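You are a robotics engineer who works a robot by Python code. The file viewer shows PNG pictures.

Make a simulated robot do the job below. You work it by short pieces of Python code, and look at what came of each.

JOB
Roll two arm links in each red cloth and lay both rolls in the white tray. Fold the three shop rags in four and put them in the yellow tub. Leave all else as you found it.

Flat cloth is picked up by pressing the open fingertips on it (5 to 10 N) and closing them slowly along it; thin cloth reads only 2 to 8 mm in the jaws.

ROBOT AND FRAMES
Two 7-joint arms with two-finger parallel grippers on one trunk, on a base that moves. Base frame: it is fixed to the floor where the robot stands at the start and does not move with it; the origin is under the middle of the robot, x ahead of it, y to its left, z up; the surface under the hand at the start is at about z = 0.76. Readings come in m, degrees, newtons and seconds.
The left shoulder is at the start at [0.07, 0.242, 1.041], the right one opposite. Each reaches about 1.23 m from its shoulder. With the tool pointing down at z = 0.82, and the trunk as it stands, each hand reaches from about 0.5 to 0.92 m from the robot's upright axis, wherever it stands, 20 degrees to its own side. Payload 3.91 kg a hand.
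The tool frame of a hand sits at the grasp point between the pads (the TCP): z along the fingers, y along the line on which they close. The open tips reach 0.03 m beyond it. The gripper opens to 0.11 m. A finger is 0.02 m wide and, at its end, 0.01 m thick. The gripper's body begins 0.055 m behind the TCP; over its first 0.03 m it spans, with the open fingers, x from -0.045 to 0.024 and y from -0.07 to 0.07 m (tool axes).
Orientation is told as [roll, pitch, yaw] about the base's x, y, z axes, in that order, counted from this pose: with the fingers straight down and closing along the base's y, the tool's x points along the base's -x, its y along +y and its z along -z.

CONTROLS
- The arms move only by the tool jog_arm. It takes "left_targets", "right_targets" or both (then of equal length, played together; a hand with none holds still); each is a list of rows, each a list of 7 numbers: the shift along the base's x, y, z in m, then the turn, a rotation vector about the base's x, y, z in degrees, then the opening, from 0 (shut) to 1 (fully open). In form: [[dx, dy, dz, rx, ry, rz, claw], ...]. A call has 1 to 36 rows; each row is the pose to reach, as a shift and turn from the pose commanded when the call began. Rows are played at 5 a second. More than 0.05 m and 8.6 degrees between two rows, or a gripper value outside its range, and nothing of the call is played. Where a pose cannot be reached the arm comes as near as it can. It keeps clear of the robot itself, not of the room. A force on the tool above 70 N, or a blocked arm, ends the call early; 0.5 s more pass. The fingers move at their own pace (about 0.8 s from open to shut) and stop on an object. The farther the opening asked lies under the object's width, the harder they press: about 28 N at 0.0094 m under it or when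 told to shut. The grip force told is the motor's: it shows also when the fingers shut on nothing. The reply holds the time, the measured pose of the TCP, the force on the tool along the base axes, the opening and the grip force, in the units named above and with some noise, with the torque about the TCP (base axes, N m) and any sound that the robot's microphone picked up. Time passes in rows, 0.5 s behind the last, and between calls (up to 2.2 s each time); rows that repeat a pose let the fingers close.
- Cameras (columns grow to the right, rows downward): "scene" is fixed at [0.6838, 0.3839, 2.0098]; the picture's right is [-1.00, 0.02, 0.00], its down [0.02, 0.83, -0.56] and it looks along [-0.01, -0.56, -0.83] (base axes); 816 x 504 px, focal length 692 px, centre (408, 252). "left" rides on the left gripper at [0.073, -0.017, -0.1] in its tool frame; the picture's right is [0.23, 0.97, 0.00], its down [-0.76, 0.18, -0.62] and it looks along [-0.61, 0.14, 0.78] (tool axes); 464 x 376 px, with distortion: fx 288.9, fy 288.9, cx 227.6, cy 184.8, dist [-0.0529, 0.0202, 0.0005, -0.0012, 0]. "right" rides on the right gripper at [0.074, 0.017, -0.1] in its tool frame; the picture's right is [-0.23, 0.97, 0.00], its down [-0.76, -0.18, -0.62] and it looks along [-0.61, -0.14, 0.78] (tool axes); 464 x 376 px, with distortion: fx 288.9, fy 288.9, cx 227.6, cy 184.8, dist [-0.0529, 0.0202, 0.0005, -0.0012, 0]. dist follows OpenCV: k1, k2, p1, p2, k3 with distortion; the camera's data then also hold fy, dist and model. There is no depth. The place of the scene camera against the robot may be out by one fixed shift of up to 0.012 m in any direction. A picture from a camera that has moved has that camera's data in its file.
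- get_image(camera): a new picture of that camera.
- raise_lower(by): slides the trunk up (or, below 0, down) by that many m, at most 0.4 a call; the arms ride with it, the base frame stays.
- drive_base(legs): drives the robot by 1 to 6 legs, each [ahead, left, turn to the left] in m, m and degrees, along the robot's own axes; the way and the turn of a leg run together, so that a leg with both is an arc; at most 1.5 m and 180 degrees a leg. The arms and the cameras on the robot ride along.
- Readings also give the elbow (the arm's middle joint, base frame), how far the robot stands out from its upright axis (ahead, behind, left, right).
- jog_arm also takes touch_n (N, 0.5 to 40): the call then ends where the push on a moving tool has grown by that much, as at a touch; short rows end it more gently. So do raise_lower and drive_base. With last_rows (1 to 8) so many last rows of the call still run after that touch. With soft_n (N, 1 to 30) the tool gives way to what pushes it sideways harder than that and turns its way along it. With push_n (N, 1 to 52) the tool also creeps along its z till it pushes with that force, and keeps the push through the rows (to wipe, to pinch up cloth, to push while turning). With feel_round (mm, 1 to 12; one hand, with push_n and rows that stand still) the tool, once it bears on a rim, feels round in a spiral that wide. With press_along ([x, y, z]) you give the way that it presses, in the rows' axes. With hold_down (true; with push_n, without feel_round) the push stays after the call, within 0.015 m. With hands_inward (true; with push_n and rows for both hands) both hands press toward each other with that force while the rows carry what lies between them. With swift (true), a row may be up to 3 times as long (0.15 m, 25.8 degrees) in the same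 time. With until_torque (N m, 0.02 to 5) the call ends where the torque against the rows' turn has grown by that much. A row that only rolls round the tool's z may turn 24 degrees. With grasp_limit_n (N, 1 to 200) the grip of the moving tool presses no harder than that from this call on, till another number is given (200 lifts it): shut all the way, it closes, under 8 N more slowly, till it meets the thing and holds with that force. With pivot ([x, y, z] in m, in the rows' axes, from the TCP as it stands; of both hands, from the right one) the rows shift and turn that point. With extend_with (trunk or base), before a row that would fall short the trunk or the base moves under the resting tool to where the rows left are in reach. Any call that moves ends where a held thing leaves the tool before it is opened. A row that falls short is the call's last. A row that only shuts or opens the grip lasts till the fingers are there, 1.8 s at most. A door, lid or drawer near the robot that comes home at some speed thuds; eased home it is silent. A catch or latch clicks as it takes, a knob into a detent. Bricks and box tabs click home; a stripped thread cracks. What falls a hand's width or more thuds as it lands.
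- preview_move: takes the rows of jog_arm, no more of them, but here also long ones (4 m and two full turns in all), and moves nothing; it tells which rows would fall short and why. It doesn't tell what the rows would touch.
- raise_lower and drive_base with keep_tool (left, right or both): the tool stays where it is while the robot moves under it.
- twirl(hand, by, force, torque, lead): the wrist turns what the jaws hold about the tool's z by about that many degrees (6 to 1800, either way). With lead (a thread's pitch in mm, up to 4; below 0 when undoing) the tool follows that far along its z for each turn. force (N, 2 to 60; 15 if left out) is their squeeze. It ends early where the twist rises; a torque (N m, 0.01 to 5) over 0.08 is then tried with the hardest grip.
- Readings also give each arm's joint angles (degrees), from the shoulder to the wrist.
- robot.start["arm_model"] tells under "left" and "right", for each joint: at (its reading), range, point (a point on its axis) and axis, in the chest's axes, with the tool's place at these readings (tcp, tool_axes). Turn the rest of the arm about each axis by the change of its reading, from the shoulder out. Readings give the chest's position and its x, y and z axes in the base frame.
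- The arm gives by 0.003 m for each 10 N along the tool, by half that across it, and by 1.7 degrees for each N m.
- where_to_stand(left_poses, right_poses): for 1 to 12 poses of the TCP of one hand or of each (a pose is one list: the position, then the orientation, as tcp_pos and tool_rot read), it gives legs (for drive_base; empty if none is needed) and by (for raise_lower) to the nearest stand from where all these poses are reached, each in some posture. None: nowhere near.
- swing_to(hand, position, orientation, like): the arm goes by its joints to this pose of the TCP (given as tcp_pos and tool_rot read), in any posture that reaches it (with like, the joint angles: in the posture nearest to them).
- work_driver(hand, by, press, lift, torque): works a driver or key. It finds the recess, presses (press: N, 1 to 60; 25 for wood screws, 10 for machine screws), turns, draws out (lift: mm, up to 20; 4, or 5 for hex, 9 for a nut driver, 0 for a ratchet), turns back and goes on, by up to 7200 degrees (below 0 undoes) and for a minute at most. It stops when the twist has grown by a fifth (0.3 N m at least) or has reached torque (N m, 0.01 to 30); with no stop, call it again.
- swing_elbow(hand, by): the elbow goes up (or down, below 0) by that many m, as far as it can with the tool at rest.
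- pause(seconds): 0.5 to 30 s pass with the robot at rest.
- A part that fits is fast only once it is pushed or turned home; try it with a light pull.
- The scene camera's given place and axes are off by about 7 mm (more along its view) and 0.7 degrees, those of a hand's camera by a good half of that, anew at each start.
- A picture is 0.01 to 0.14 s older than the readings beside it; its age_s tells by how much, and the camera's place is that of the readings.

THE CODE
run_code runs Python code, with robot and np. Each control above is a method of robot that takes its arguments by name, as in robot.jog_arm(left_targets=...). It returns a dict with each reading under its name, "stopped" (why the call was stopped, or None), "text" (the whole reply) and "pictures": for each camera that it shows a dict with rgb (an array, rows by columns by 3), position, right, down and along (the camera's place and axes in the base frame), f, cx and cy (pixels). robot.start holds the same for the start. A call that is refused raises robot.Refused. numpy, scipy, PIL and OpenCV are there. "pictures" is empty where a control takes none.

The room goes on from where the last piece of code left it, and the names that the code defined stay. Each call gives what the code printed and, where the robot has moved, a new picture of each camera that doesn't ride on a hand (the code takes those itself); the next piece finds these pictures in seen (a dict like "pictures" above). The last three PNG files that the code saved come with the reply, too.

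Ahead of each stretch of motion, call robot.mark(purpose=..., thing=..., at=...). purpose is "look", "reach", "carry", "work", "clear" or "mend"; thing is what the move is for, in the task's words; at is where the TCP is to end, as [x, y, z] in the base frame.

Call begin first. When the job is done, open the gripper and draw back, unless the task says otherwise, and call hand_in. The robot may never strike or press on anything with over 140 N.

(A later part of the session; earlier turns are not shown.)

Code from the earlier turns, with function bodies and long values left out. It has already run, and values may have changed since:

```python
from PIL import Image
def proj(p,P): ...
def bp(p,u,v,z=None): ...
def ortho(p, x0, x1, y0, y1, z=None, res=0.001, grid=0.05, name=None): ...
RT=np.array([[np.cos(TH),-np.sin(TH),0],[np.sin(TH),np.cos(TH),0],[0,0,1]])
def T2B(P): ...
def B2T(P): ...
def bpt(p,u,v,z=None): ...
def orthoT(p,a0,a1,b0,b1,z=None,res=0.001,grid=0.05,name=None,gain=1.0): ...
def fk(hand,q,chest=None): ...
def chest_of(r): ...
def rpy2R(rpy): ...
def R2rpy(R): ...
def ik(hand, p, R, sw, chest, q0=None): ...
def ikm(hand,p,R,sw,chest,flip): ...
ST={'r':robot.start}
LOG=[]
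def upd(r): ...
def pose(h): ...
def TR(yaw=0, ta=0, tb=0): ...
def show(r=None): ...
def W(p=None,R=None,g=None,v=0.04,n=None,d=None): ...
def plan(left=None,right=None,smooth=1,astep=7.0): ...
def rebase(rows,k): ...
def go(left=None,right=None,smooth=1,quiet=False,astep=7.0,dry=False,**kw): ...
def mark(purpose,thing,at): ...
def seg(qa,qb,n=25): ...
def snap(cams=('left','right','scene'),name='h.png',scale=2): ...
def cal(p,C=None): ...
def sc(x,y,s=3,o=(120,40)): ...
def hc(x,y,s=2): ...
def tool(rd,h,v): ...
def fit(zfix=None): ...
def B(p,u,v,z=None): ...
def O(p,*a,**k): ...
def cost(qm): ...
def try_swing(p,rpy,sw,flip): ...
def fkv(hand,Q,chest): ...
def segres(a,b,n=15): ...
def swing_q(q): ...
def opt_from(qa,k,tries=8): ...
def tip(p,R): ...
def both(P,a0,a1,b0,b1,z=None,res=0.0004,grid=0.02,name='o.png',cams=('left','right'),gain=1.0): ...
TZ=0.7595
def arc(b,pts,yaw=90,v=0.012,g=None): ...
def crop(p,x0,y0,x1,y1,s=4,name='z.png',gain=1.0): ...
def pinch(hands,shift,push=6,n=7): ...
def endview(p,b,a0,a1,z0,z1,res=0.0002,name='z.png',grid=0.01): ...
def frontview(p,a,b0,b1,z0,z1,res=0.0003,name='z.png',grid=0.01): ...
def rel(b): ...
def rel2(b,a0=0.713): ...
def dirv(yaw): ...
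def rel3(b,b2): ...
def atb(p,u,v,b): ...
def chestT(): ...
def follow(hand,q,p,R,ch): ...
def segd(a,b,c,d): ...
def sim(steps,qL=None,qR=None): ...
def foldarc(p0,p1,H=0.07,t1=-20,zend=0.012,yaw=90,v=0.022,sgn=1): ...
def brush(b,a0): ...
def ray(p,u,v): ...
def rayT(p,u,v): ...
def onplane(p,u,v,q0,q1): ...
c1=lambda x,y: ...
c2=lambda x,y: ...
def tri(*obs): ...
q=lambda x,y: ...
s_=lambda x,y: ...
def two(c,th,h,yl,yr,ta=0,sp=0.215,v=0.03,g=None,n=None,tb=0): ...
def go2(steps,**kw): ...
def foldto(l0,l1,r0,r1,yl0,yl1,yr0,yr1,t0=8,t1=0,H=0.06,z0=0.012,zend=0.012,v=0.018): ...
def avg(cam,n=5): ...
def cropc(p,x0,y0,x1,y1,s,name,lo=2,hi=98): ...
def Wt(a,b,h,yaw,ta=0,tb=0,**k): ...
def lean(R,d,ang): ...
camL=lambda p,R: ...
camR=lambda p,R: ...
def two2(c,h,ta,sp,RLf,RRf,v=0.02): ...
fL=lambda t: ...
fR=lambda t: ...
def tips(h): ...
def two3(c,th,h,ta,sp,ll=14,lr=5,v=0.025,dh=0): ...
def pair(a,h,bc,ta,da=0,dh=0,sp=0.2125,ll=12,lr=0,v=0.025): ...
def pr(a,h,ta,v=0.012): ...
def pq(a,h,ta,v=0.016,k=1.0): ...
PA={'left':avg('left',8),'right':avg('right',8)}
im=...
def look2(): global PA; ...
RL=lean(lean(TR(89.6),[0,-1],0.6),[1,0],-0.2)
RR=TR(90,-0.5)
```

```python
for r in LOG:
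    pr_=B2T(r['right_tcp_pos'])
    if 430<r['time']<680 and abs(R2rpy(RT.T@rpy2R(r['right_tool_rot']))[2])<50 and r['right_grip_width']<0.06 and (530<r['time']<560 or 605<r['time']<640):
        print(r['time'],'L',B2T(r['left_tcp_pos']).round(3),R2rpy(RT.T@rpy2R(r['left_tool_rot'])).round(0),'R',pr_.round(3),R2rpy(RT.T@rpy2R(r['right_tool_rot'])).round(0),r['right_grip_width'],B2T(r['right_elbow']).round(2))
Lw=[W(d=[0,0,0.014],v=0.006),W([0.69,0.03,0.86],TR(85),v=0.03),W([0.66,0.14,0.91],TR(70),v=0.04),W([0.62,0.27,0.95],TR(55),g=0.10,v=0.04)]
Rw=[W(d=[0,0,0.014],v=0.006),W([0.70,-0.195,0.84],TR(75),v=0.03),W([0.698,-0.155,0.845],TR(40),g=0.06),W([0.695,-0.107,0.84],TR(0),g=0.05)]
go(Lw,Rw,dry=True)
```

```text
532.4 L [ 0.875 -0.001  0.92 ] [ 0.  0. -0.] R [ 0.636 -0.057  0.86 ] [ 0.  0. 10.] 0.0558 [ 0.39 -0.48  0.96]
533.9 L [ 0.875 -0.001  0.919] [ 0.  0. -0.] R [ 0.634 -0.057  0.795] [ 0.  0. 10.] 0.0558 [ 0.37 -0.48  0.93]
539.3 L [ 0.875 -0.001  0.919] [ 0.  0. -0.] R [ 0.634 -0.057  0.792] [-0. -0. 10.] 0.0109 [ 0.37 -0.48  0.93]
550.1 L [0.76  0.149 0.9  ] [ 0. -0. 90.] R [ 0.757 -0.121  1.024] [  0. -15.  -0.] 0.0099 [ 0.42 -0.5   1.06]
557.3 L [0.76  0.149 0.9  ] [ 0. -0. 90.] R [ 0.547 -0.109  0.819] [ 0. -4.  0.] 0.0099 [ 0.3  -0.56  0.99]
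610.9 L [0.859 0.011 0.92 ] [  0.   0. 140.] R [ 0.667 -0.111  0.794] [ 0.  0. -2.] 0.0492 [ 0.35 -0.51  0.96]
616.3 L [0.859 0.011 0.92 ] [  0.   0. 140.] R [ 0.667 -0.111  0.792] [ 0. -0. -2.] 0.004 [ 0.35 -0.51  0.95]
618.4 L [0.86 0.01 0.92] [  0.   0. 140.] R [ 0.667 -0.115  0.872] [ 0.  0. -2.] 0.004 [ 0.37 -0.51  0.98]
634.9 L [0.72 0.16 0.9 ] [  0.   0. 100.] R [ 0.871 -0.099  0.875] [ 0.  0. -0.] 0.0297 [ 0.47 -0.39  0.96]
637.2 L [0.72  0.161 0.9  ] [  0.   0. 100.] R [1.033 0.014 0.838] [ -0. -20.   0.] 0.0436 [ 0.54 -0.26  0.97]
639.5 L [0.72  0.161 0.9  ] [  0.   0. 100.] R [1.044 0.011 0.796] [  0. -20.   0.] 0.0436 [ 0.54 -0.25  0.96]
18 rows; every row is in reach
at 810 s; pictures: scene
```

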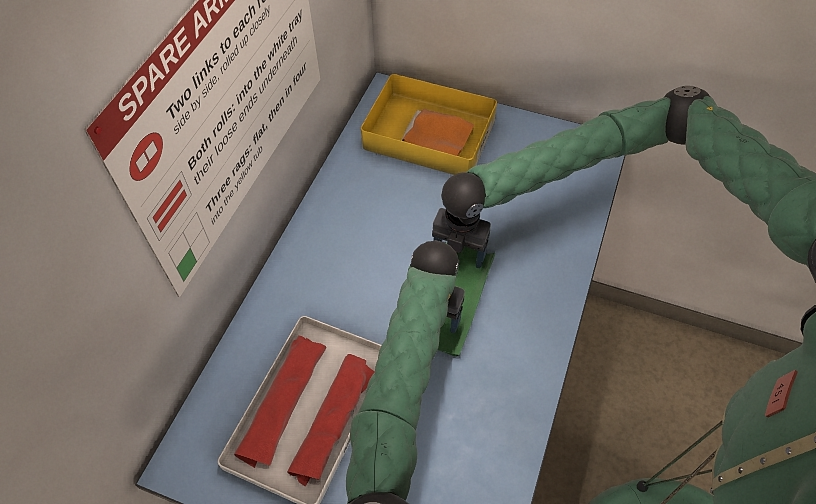

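```python
mark('reach','green shop rag: middle of the strip',[0.695,-0.107,0.84])
go(Lw,Rw)
A=avg('right',8); S=avg('scene',8)
Image.fromarray(A['rgb']).resize((1392,1128),Image.LANCZOS).save('h.png')
im=np.hstack([np.array(O(A,0.59,0.80,-0.26,0.05,z=TZ+0.005,res=0.00035,grid=0.01,gain=1.3)),np.array(O(S,0.59,0.80,-0.26,0.05,z=TZ+0.005,res=0.00035,grid=0.01,gain=1.6))]); Image.fromarray(im).save('o.png')
```

```text
t 814.4 stopped: None | sound: []
  L [0.6195, 0.2701, 0.9483] rpy [ 0.2 -0.2 55.5] F [ 0.2 -0.2 -0.6] w 0.1 gf 0.0 el [0.46 0.75 1.19] q [ 90  47 -96 124 -94  85 -47]
  R [0.6941, -0.1072, 0.838] rpy [ 0.2  0.  -0. ] F [0.6 0.2 0.2] w 0.0495 gf 0.1 el [ 0.37 -0.49  0.95] q [  49   48  -56  113   66 -101   55]
at 814 s; pictures: scene, h.png, o.png
```

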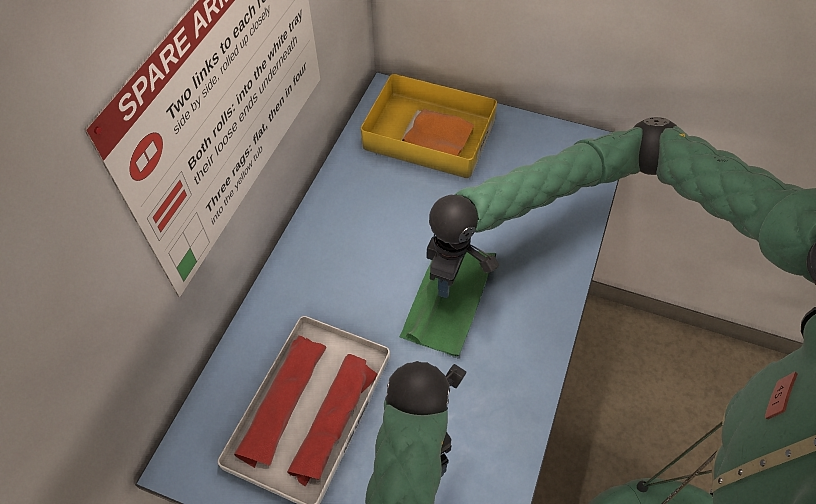

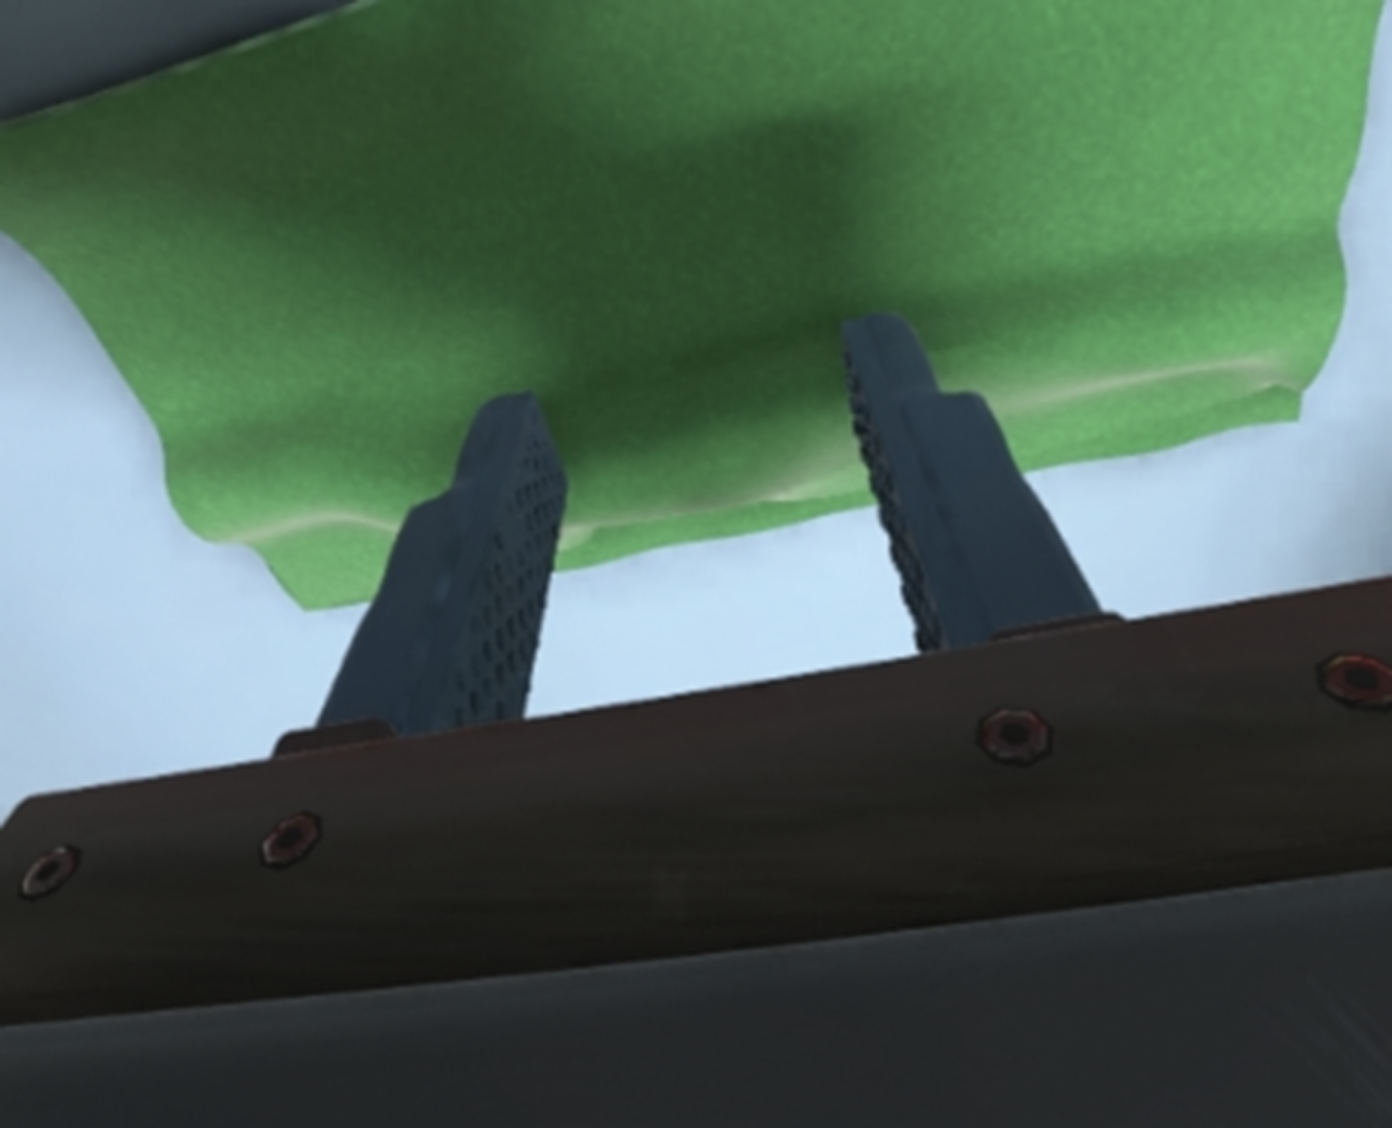

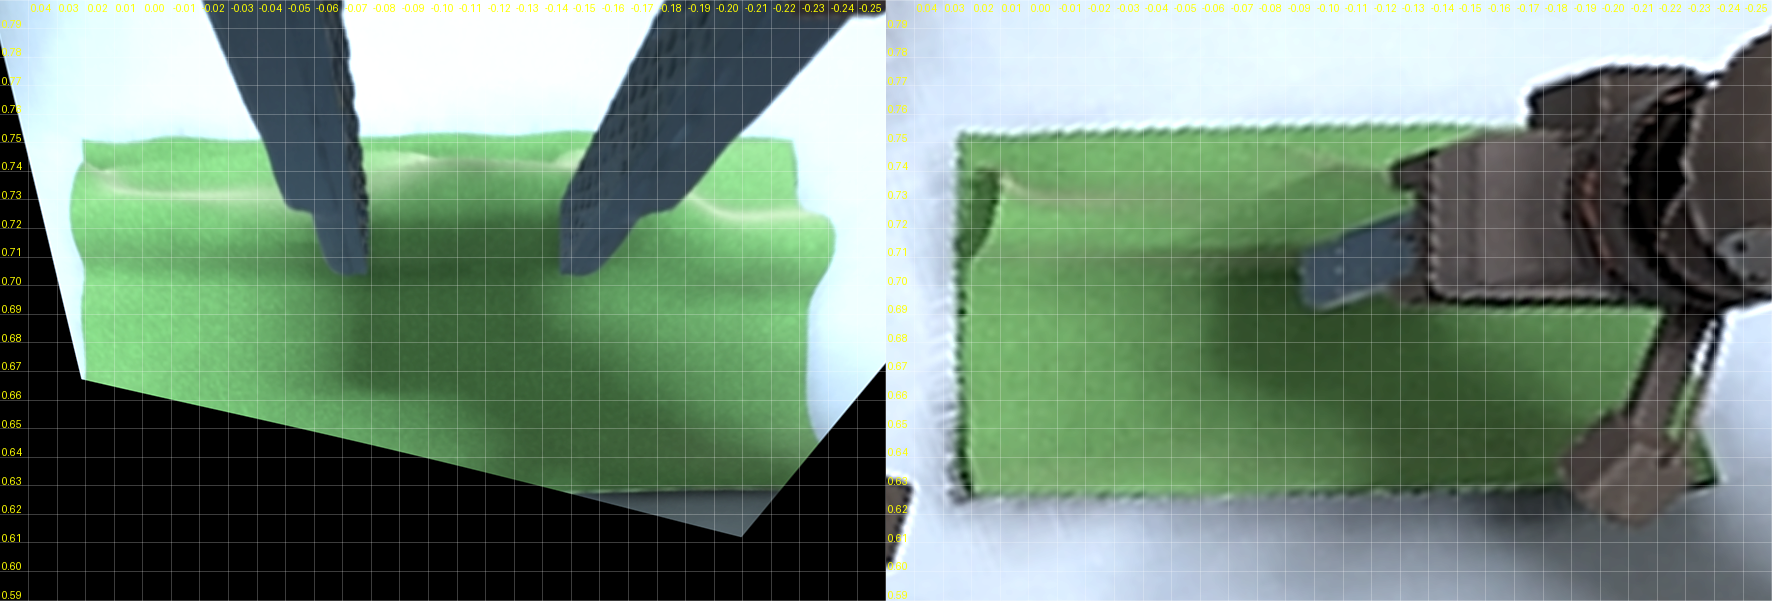

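```python
mark('reach','green shop rag: pinch its midline',[0.694,-0.1045,0.793])
R0=TR(0.4)
go(right=[W([0.694,-0.1045,0.805],R0,g=0.05,v=0.014),W([0.694,-0.1045,0.7948],R0,v=0.005)],quiet=True)
A0=avg('right',3)
go(right=[W(n=3),W(g=0,n=10),W(n=3)],smooth=0,push_n=8,grasp_limit_n=60)
A=avg('right',6); S=avg('scene',8)
Image.fromarray(np.hstack([A0['rgb'],A['rgb']])).resize((1856,752),Image.LANCZOS).save('h.png')
crop(S,390,235,520,370,s=7,name='z.png',gain=1.7)
```

```text
t 825.9 stopped: None | sound: []
  L [0.6196, 0.2701, 0.9482] rpy [ 0.2 -0.2 55.5] F [ 0.4 -0.3 -0.4] w 0.1 gf 0.1 el [0.46 0.75 1.19] q [ 90  47 -96 124 -94  85 -47]
  R [0.6946, -0.1044, 0.7925] rpy [ 0.1 -0.1  0.3] F [0.3 1.4 5.9] w 0.0023 gf 11.4 el [ 0.37 -0.49  0.94] q [ 47  47 -57 111  63 -98  54]
at 826 s; pictures: scene, h.png, z.png
```

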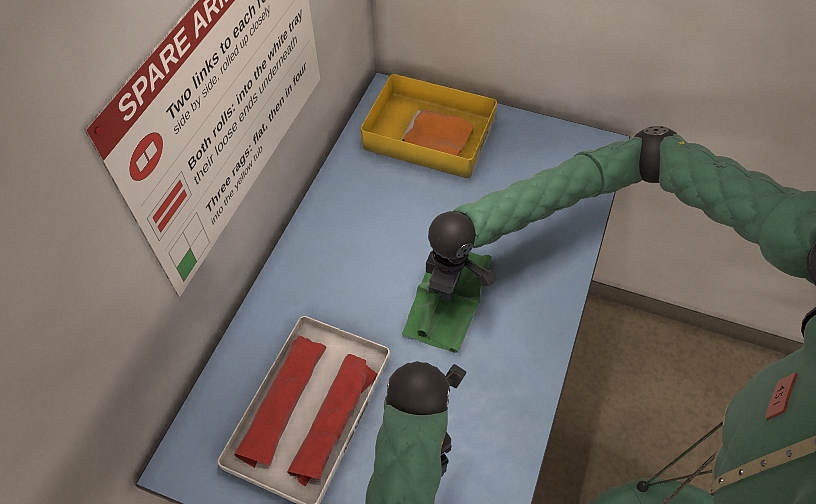

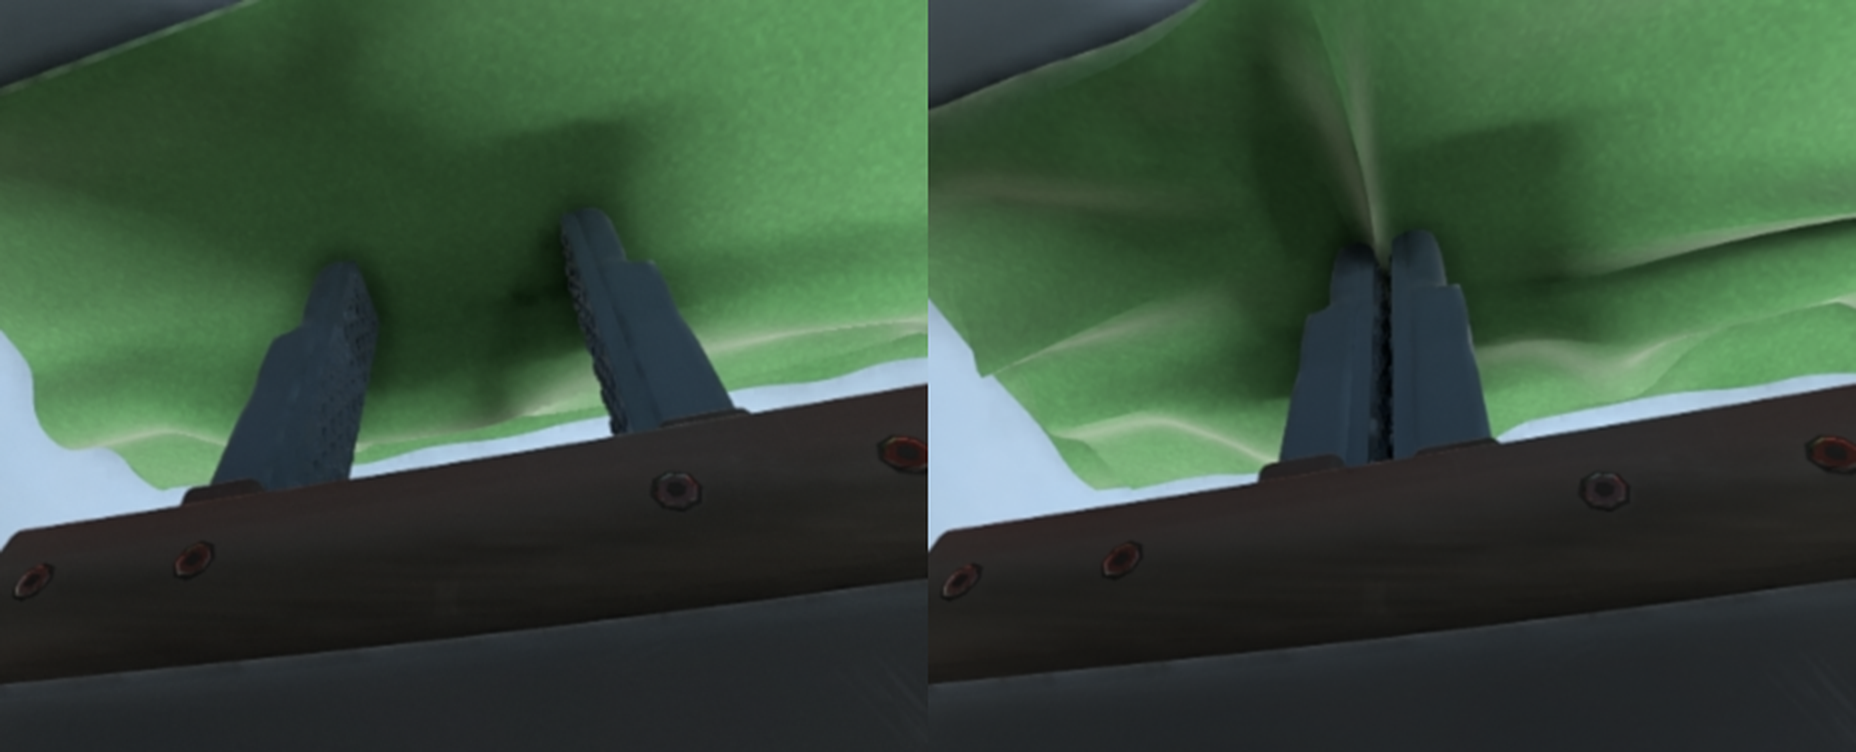

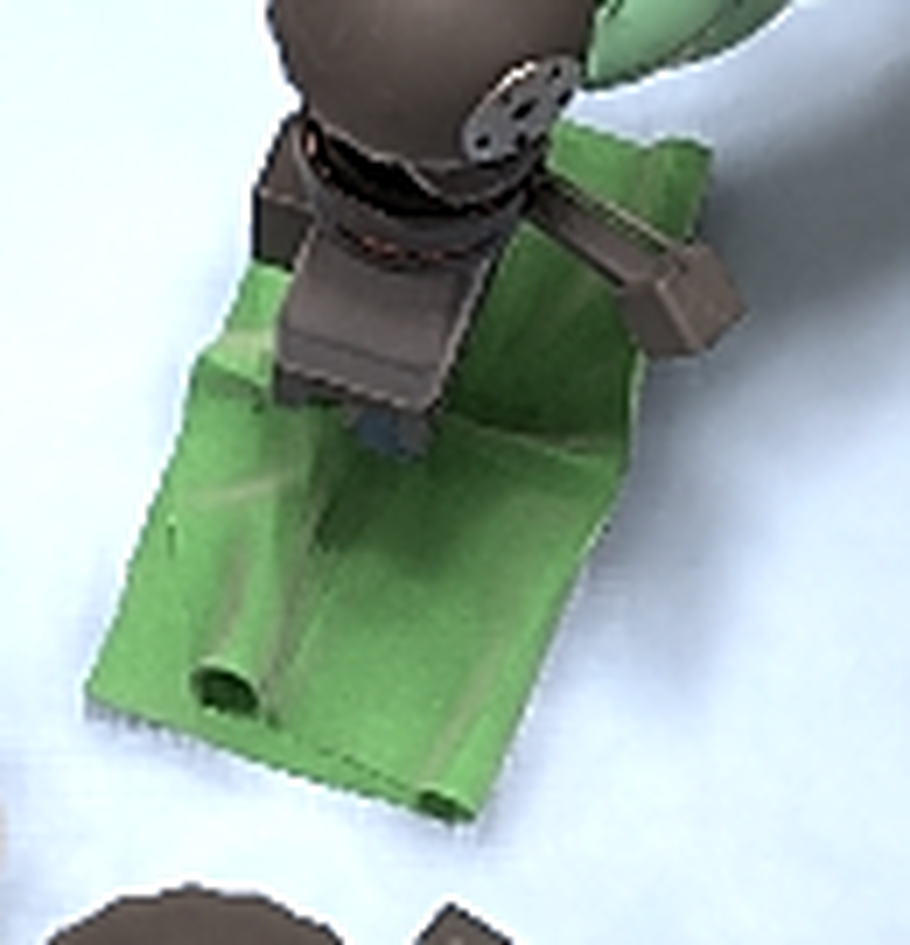

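```python
A=avg('right',10); S=avg('scene',12); Lp=avg('left',4)
im=np.hstack([np.array(O(A,0.59,0.80,-0.26,0.05,z=TZ+0.004,res=0.00035,grid=0.01,gain=1.3)),np.array(O(S,0.59,0.80,-0.26,0.05,z=TZ+0.004,res=0.00035,grid=0.01,gain=1.6))]); Image.fromarray(im).save('o.png')
cropc(S,390,235,520,370,8,'z.png')
cropc(A,0,0,464,260,4,'z2.png')
for r in LOG:
    if r['right_grip_width']<0.013 and r['right_gripper_force']>5 and B2T(r['right_tcp_pos'])[2]<0.796 and r['time']>400: print(r['time'],B2T(r['right_tcp_pos']).round(4),R2rpy(RT.T@rpy2R(r['right_tool_rot'])).round(0),r['right_grip_width'],r['right_gripper_force'],B2T(r['right_force']).round(1))
```

```text
423.8 [ 0.483 -0.231  0.792] [ 0. -0. 90.] 0.0 22.0 [-0.4 -0.1  6.6]
435.5 [ 0.495 -0.23   0.792] [ 0. -0. 90.] 0.0026 14.4 [1.1 2.3 5.4]
466.0 [ 0.676 -0.097  0.792] [  0.   0. -15.] 0.0106 26.1 [ 0.3 -0.3  8.9]
509.9 [ 0.835 -0.064  0.792] [ -1.   0. 163.] 0.002 16.0 [0.6 1.8 6.3]
539.3 [ 0.634 -0.057  0.792] [-0. -0. 10.] 0.0109 17.2 [ 1.7 -1.   6.6]
567.8 [ 0.676 -0.201  0.792] [ -0.  -0. 113.] 0.0026 17.1 [1.7 1.2 7.8]
570.4 [ 0.695 -0.291  0.795] [  0.   0. 100.] 0.0026 16.9 [0.6 0.7 0.3]
572.9 [ 0.695 -0.29   0.795] [  0.   0. 100.] 0.0026 16.9 [0.7 0.6 0.3]
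577.5 [ 0.694 -0.29   0.795] [  0.  -0. 100.] 0.0026 17.3 [0.7 1.6 0.3]
602.4 [ 0.668 -0.224  0.794] [ 0.  0. 88.] 0.0023 16.4 [1.  0.9 0.6]
616.3 [ 0.667 -0.111  0.792] [ 0. -0. -2.] 0.004 28.1 [0.8 0.9 8.5]
649.3 [1.046 0.014 0.794] [ -0. -20.   0.] 0.0023 28.1 [ 0.8 -0.7  8. ]
730.7 [ 0.909 -0.221  0.793] [ 0. -5. 76.] 0.0026 14.1 [ 2.1 -0.2  6.3]
746.8 [ 0.845 -0.199  0.794] [ 0.  0. 88.] 0.0026 14.5 [1.  0.8 2.1]
766.2 [ 0.84  -0.273  0.792] [-0.  0. 89.] 0.0026 14.4 [0.3 0.8 6.3]
797.4 [ 0.672 -0.216  0.795] [-0.  0. 89.] 0.0026 13.5 [0.1 0.7 1.8]
825.9 [ 0.695 -0.104  0.792] [ 0. -0.  0.] 0.0023 11.4 [0.3 1.4 5.9]
at 826 s; pictures: o.png, z.png, z2.png
```

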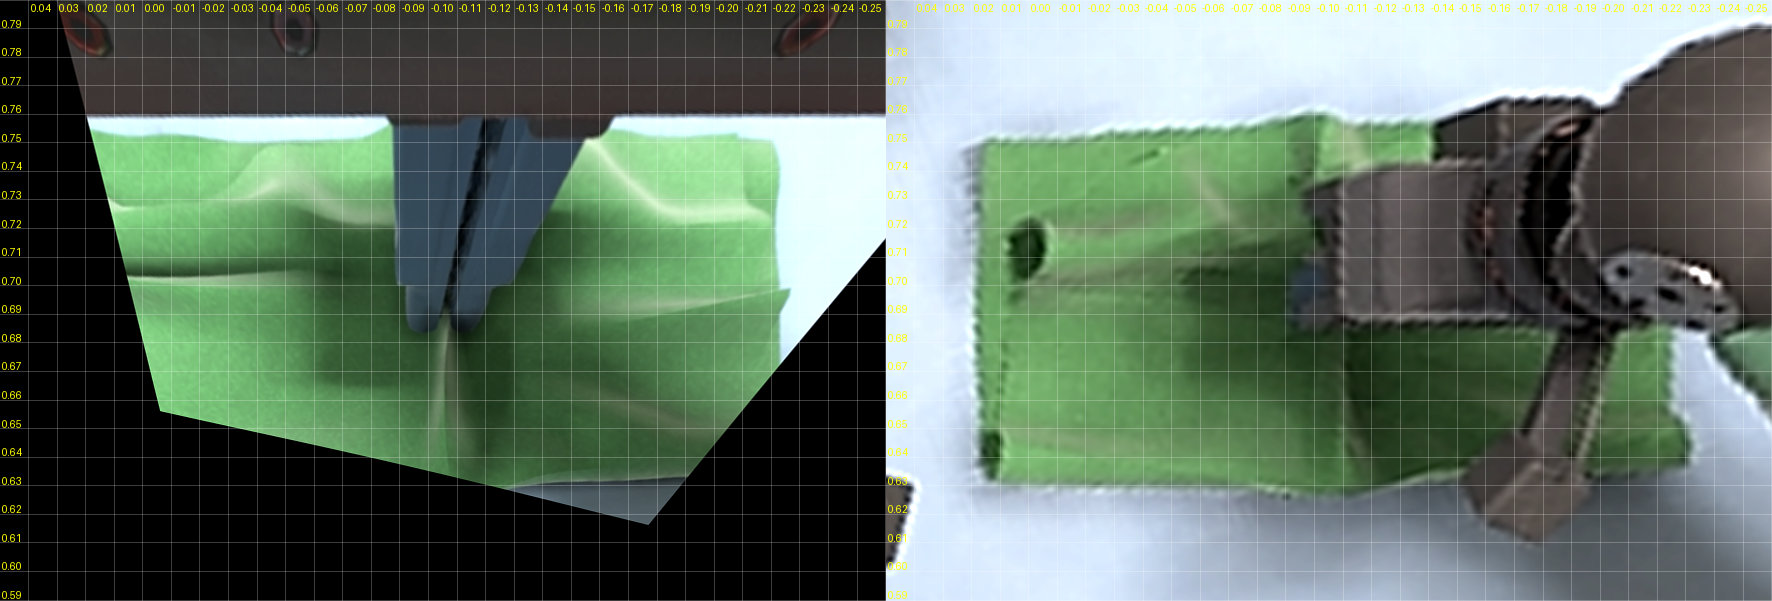

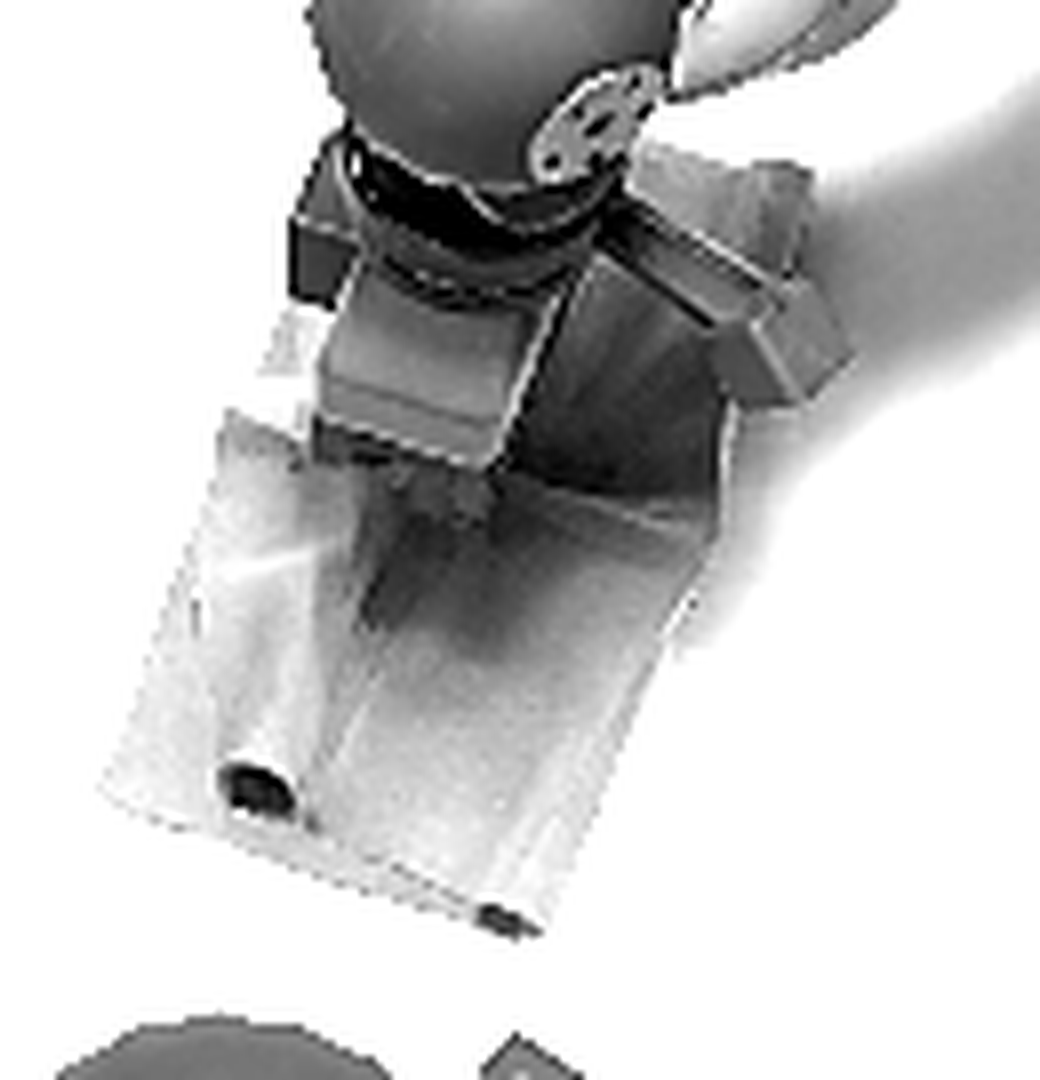

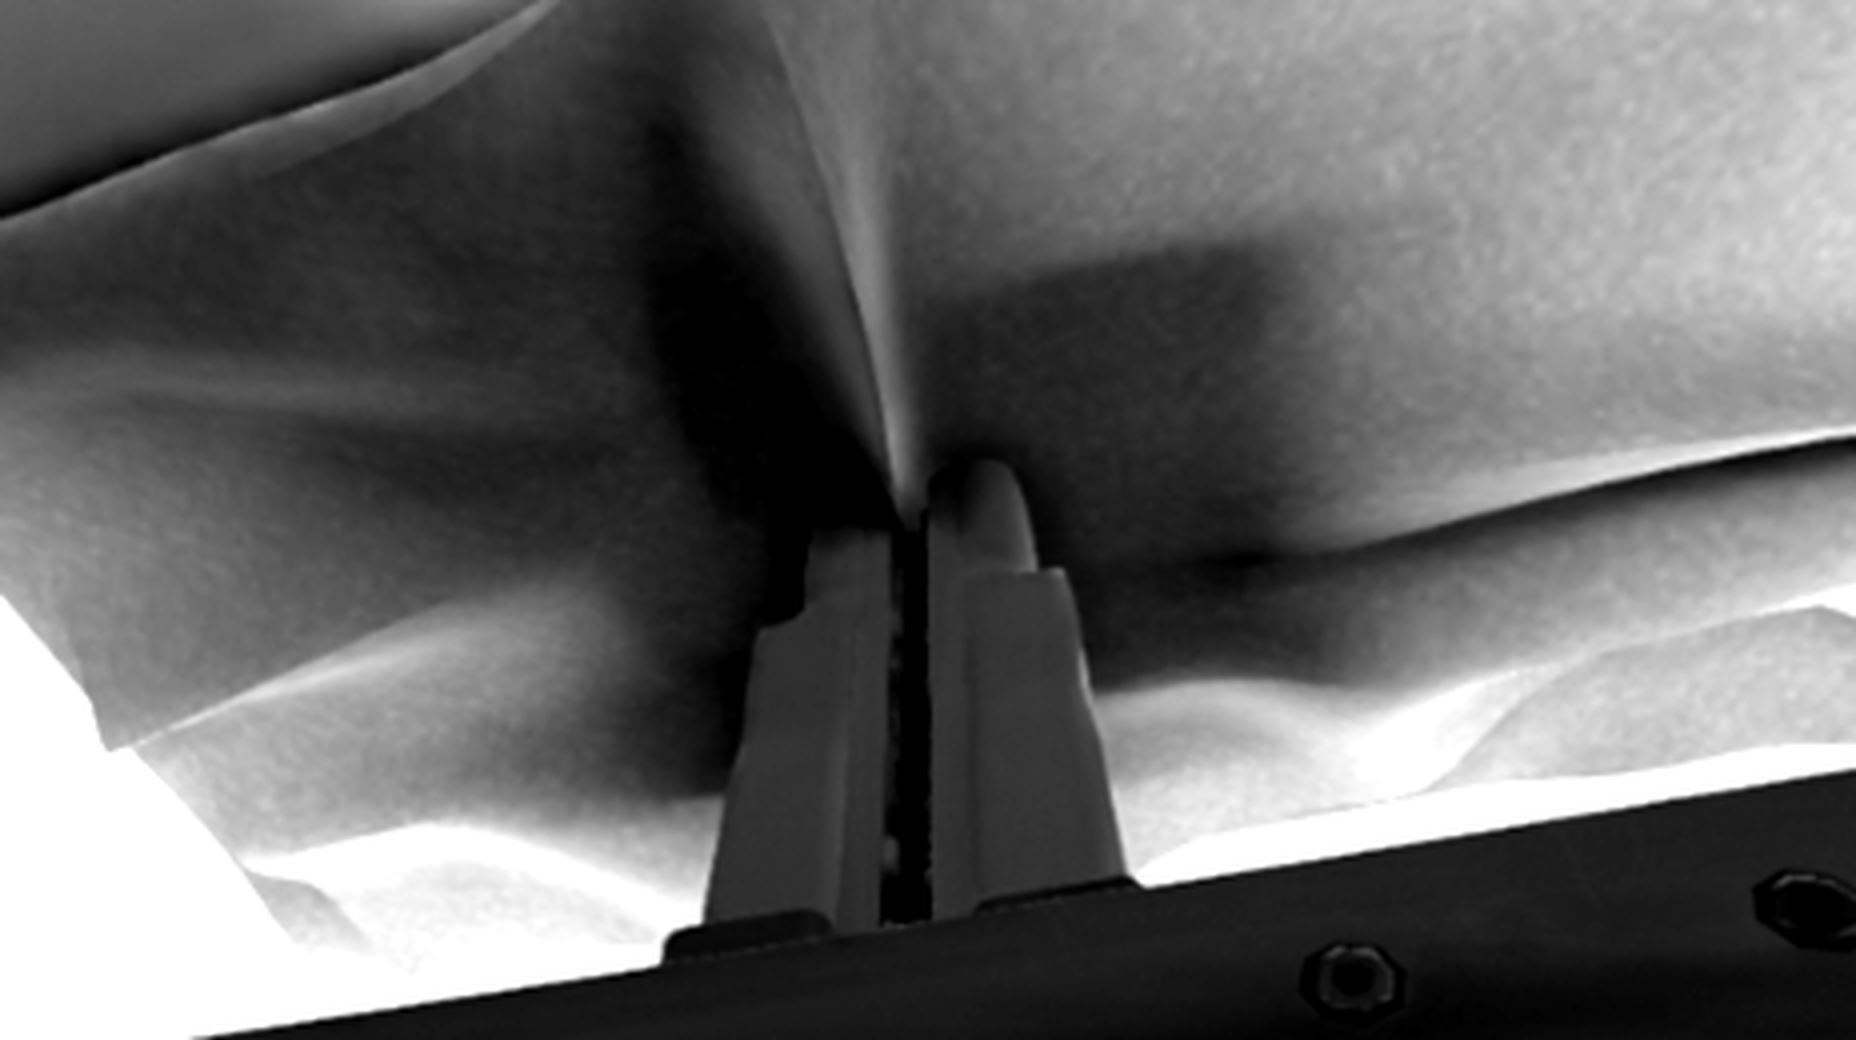

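```python
print(ST['r']['text'][-900:])
r=upd(robot.pause(seconds=0.5)); show(r)
for r in LOG:
    if 455<r['time']<480 or 608<r['time']<628: print(r['time'],B2T(r['right_tcp_pos']).round(4),R2rpy(RT.T@rpy2R(r['right_tool_rot'])).round(0),r['right_grip_width'],r['right_gripper_force'],B2T(r['right_force']).round(1))
```

```text
2, 33.6]
left_force: [0.3, -0.4, -0.4]
left_mean force: [0.31, -0.35, -0.51]
left_torque: [0.05, 0.04, -0.01]
left_grip_width: 0.1
left_gripper_force: 0.1
left_joint angles: [90.4, 47.1, -96.0, 124.3, -93.5, 85.3, -47.3]
left_elbow: [0.709, 0.52, 1.188]
right_tcp_pos: [0.6058, -0.3554, 0.7925]
right_tool_rot: [0.1, -0.1, -21.6]
right_force: [0.8, 1.2, 5.9]
right_mean force: [0.57, -0.1, 7.8]
right_torque: [0.0, 0.12, 0.0]
right_grip_width: 0.0023
right_gripper_force: 11.4
right_joint angles: [46.6, 47.3, -57.4, 111.3, 62.8, -97.5, 53.5]
right_elbow: [0.159, -0.587, 0.936]
right joints allow a turn about the tool's z of: [130.0, -230.0]
trunk travel left (down, up): [-0.634, 0.306]
robot x, y, heading: [0.0457, 0.1251, -22.0]
stands out: [0.76, 0.27, 0.7, 0.71]
chest position: [0.0576, 0.1194, 1.1889]
chest axes: [[0.928, -0.3725, -0.0084], [0.3725, 0.928, 0.0002], [0.0077, -0.0033, 1.0]]
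t 826.4 stopped: None | sound: []
  L [0.6195, 0.2702, 0.9484] rpy [ 0.2 -0.2 55.5] F [ 0.3 -0.2 -0.5] w 0.1 gf 0.1 el [0.46 0.75 1.19] q [ 90  47 -96 124 -94  85 -47]
  R [0.6945, -0.1043, 0.7925] rpy [ 0.2 -0.1  0.3] F [0.4 0.9 6.3] w 0.0023 gf 12.0 el [ 0.37 -0.49  0.94] q [ 47  47 -57 111  63 -98  54]
455.4 [ 0.677 -0.096  0.795] [  0.   0. -15.] 0.0601 0.0 [0.7 0.5 0.3]
466.0 [ 0.676 -0.097  0.792] [  0.   0. -15.] 0.0106 26.1 [ 0.3 -0.3  8.9]
471.6 [ 0.685 -0.511  0.936] [-0. -0. 90.] 0.004 6.9 [0.9 0.7 0.3]
477.9 [ 0.923 -0.514  0.807] [20.  0. 90.] 0.004 7.2 [0.9 0.6 0.8]
610.9 [ 0.667 -0.111  0.794] [ 0.  0. -2.] 0.0492 0.0 [1.  0.6 0.6]
616.3 [ 0.667 -0.111  0.792] [ 0. -0. -2.] 0.004 28.1 [0.8 0.9 8.5]
618.4 [ 0.667 -0.115  0.872] [ 0.  0. -2.] 0.004 28.0 [1.  0.5 0.2]
622.5 [ 0.685 -0.51   0.946] [-0. -0. 90.] 0.0036 27.6 [1.  0.6 0.6]
at 826 s; pictures: scene
```

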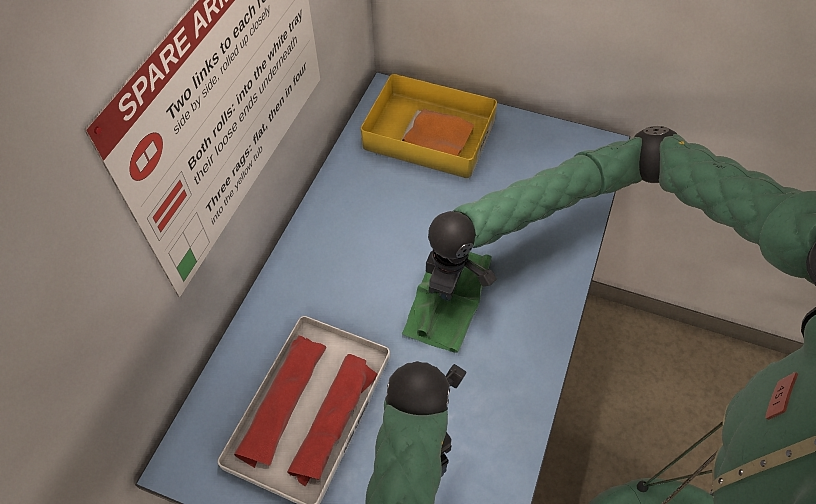

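```python
mark('mend','green shop rag: take a wider bite of both layers',[0.694,-0.1045,0.793])
go(right=[W(n=1),W(g=0.064,n=12),W(n=1)],smooth=0,push_n=4)
def look1():
    global A,S
    A=avg('right',8); S=avg('scene',10)
    im=np.hstack([np.array(O(A,0.59,0.80,-0.26,0.05,z=TZ+0.004,res=0.00035,grid=0.01,gain=1.3)),np.array(O(S,0.59,0.80,-0.26,0.05,z=TZ+0.004,res=0.00035,grid=0.01,gain=1.6))]); Image.fromarray(im).save('o.png')
    crop(S,390,235,520,370,s=7,name='z.png',gain=1.7)
    crop(A,0,0,464,260,s=3,name='z2.png',gain=1.3)
look1()
```

```text
t 829.3 stopped: None | sound: []
  L [0.6196, 0.27, 0.9483] rpy [ 0.2 -0.2 55.5] F [ 0.4 -0.  -0.7] w 0.1 gf 0.0 el [0.46 0.75 1.19] q [ 90  47 -96 124 -94  85 -47]
  R [0.6943, -0.1043, 0.7926] rpy [0.1 0.  0.3] F [1.2 0.2 4.2] w 0.0637 gf 0.0 el [ 0.37 -0.49  0.94] q [ 47  47 -57 111  63 -98  54]
at 829 s; pictures: scene, o.png, z.png, z2.png
```

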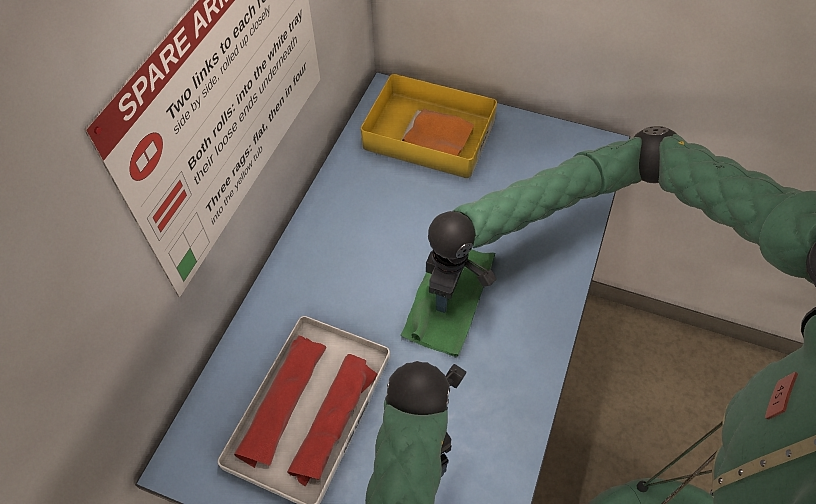

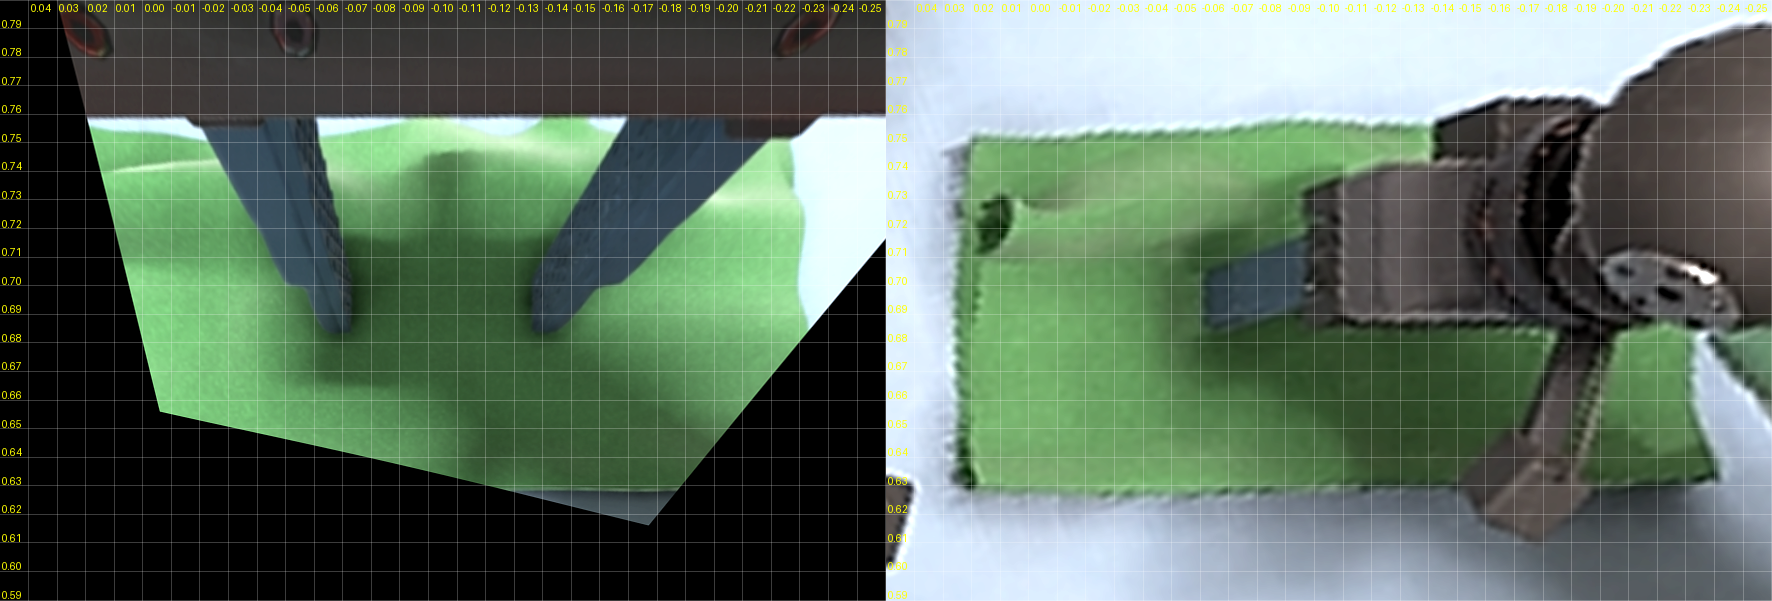

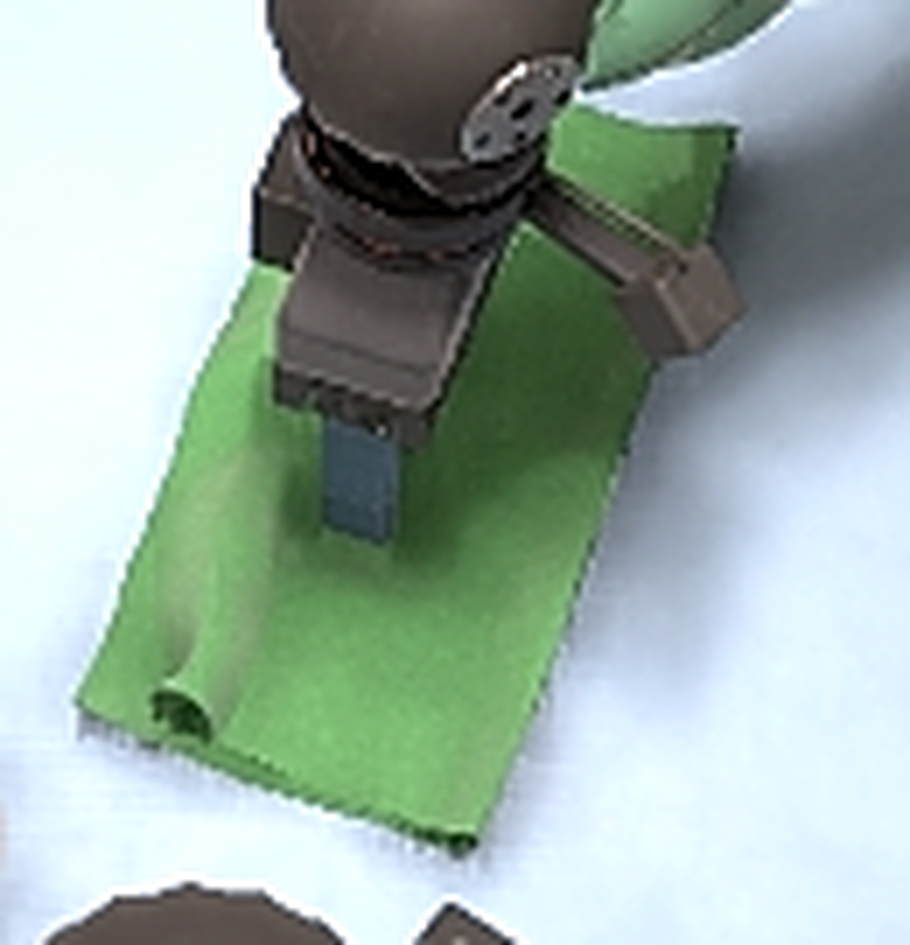

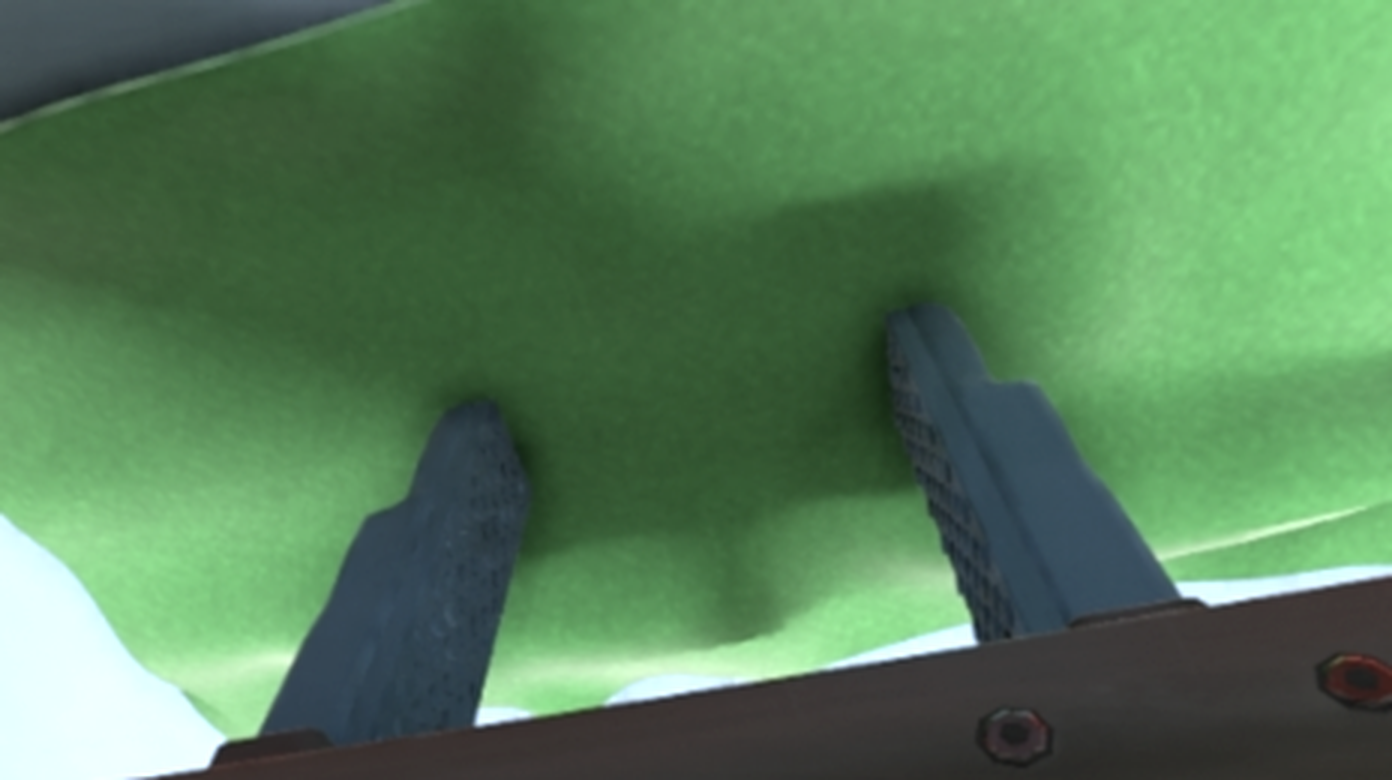

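```python
mark('reach','green shop rag: pinch its midline',[0.694,-0.1045,0.793])
go(right=[W(n=3),W(g=0.022,n=10)],smooth=0,push_n=9)
look1()
```

```text
t 833.4 stopped: None | sound: []
  L [0.6195, 0.2701, 0.9483] rpy [ 0.2 -0.2 55.5] F [ 0.3 -0.1 -0.4] w 0.1 gf 0.0 el [0.46 0.75 1.19] q [ 90  47 -96 124 -94  85 -47]
  R [0.6943, -0.1042, 0.7925] rpy [ 0.1 -0.1  0.3] F [ 1.  -0.4  9.1] w 0.0231 gf 2.6 el [ 0.37 -0.49  0.94] q [ 47  47 -57 111  63 -98  53]
at 833 s; pictures: scene, o.png, z.png, z2.png
```

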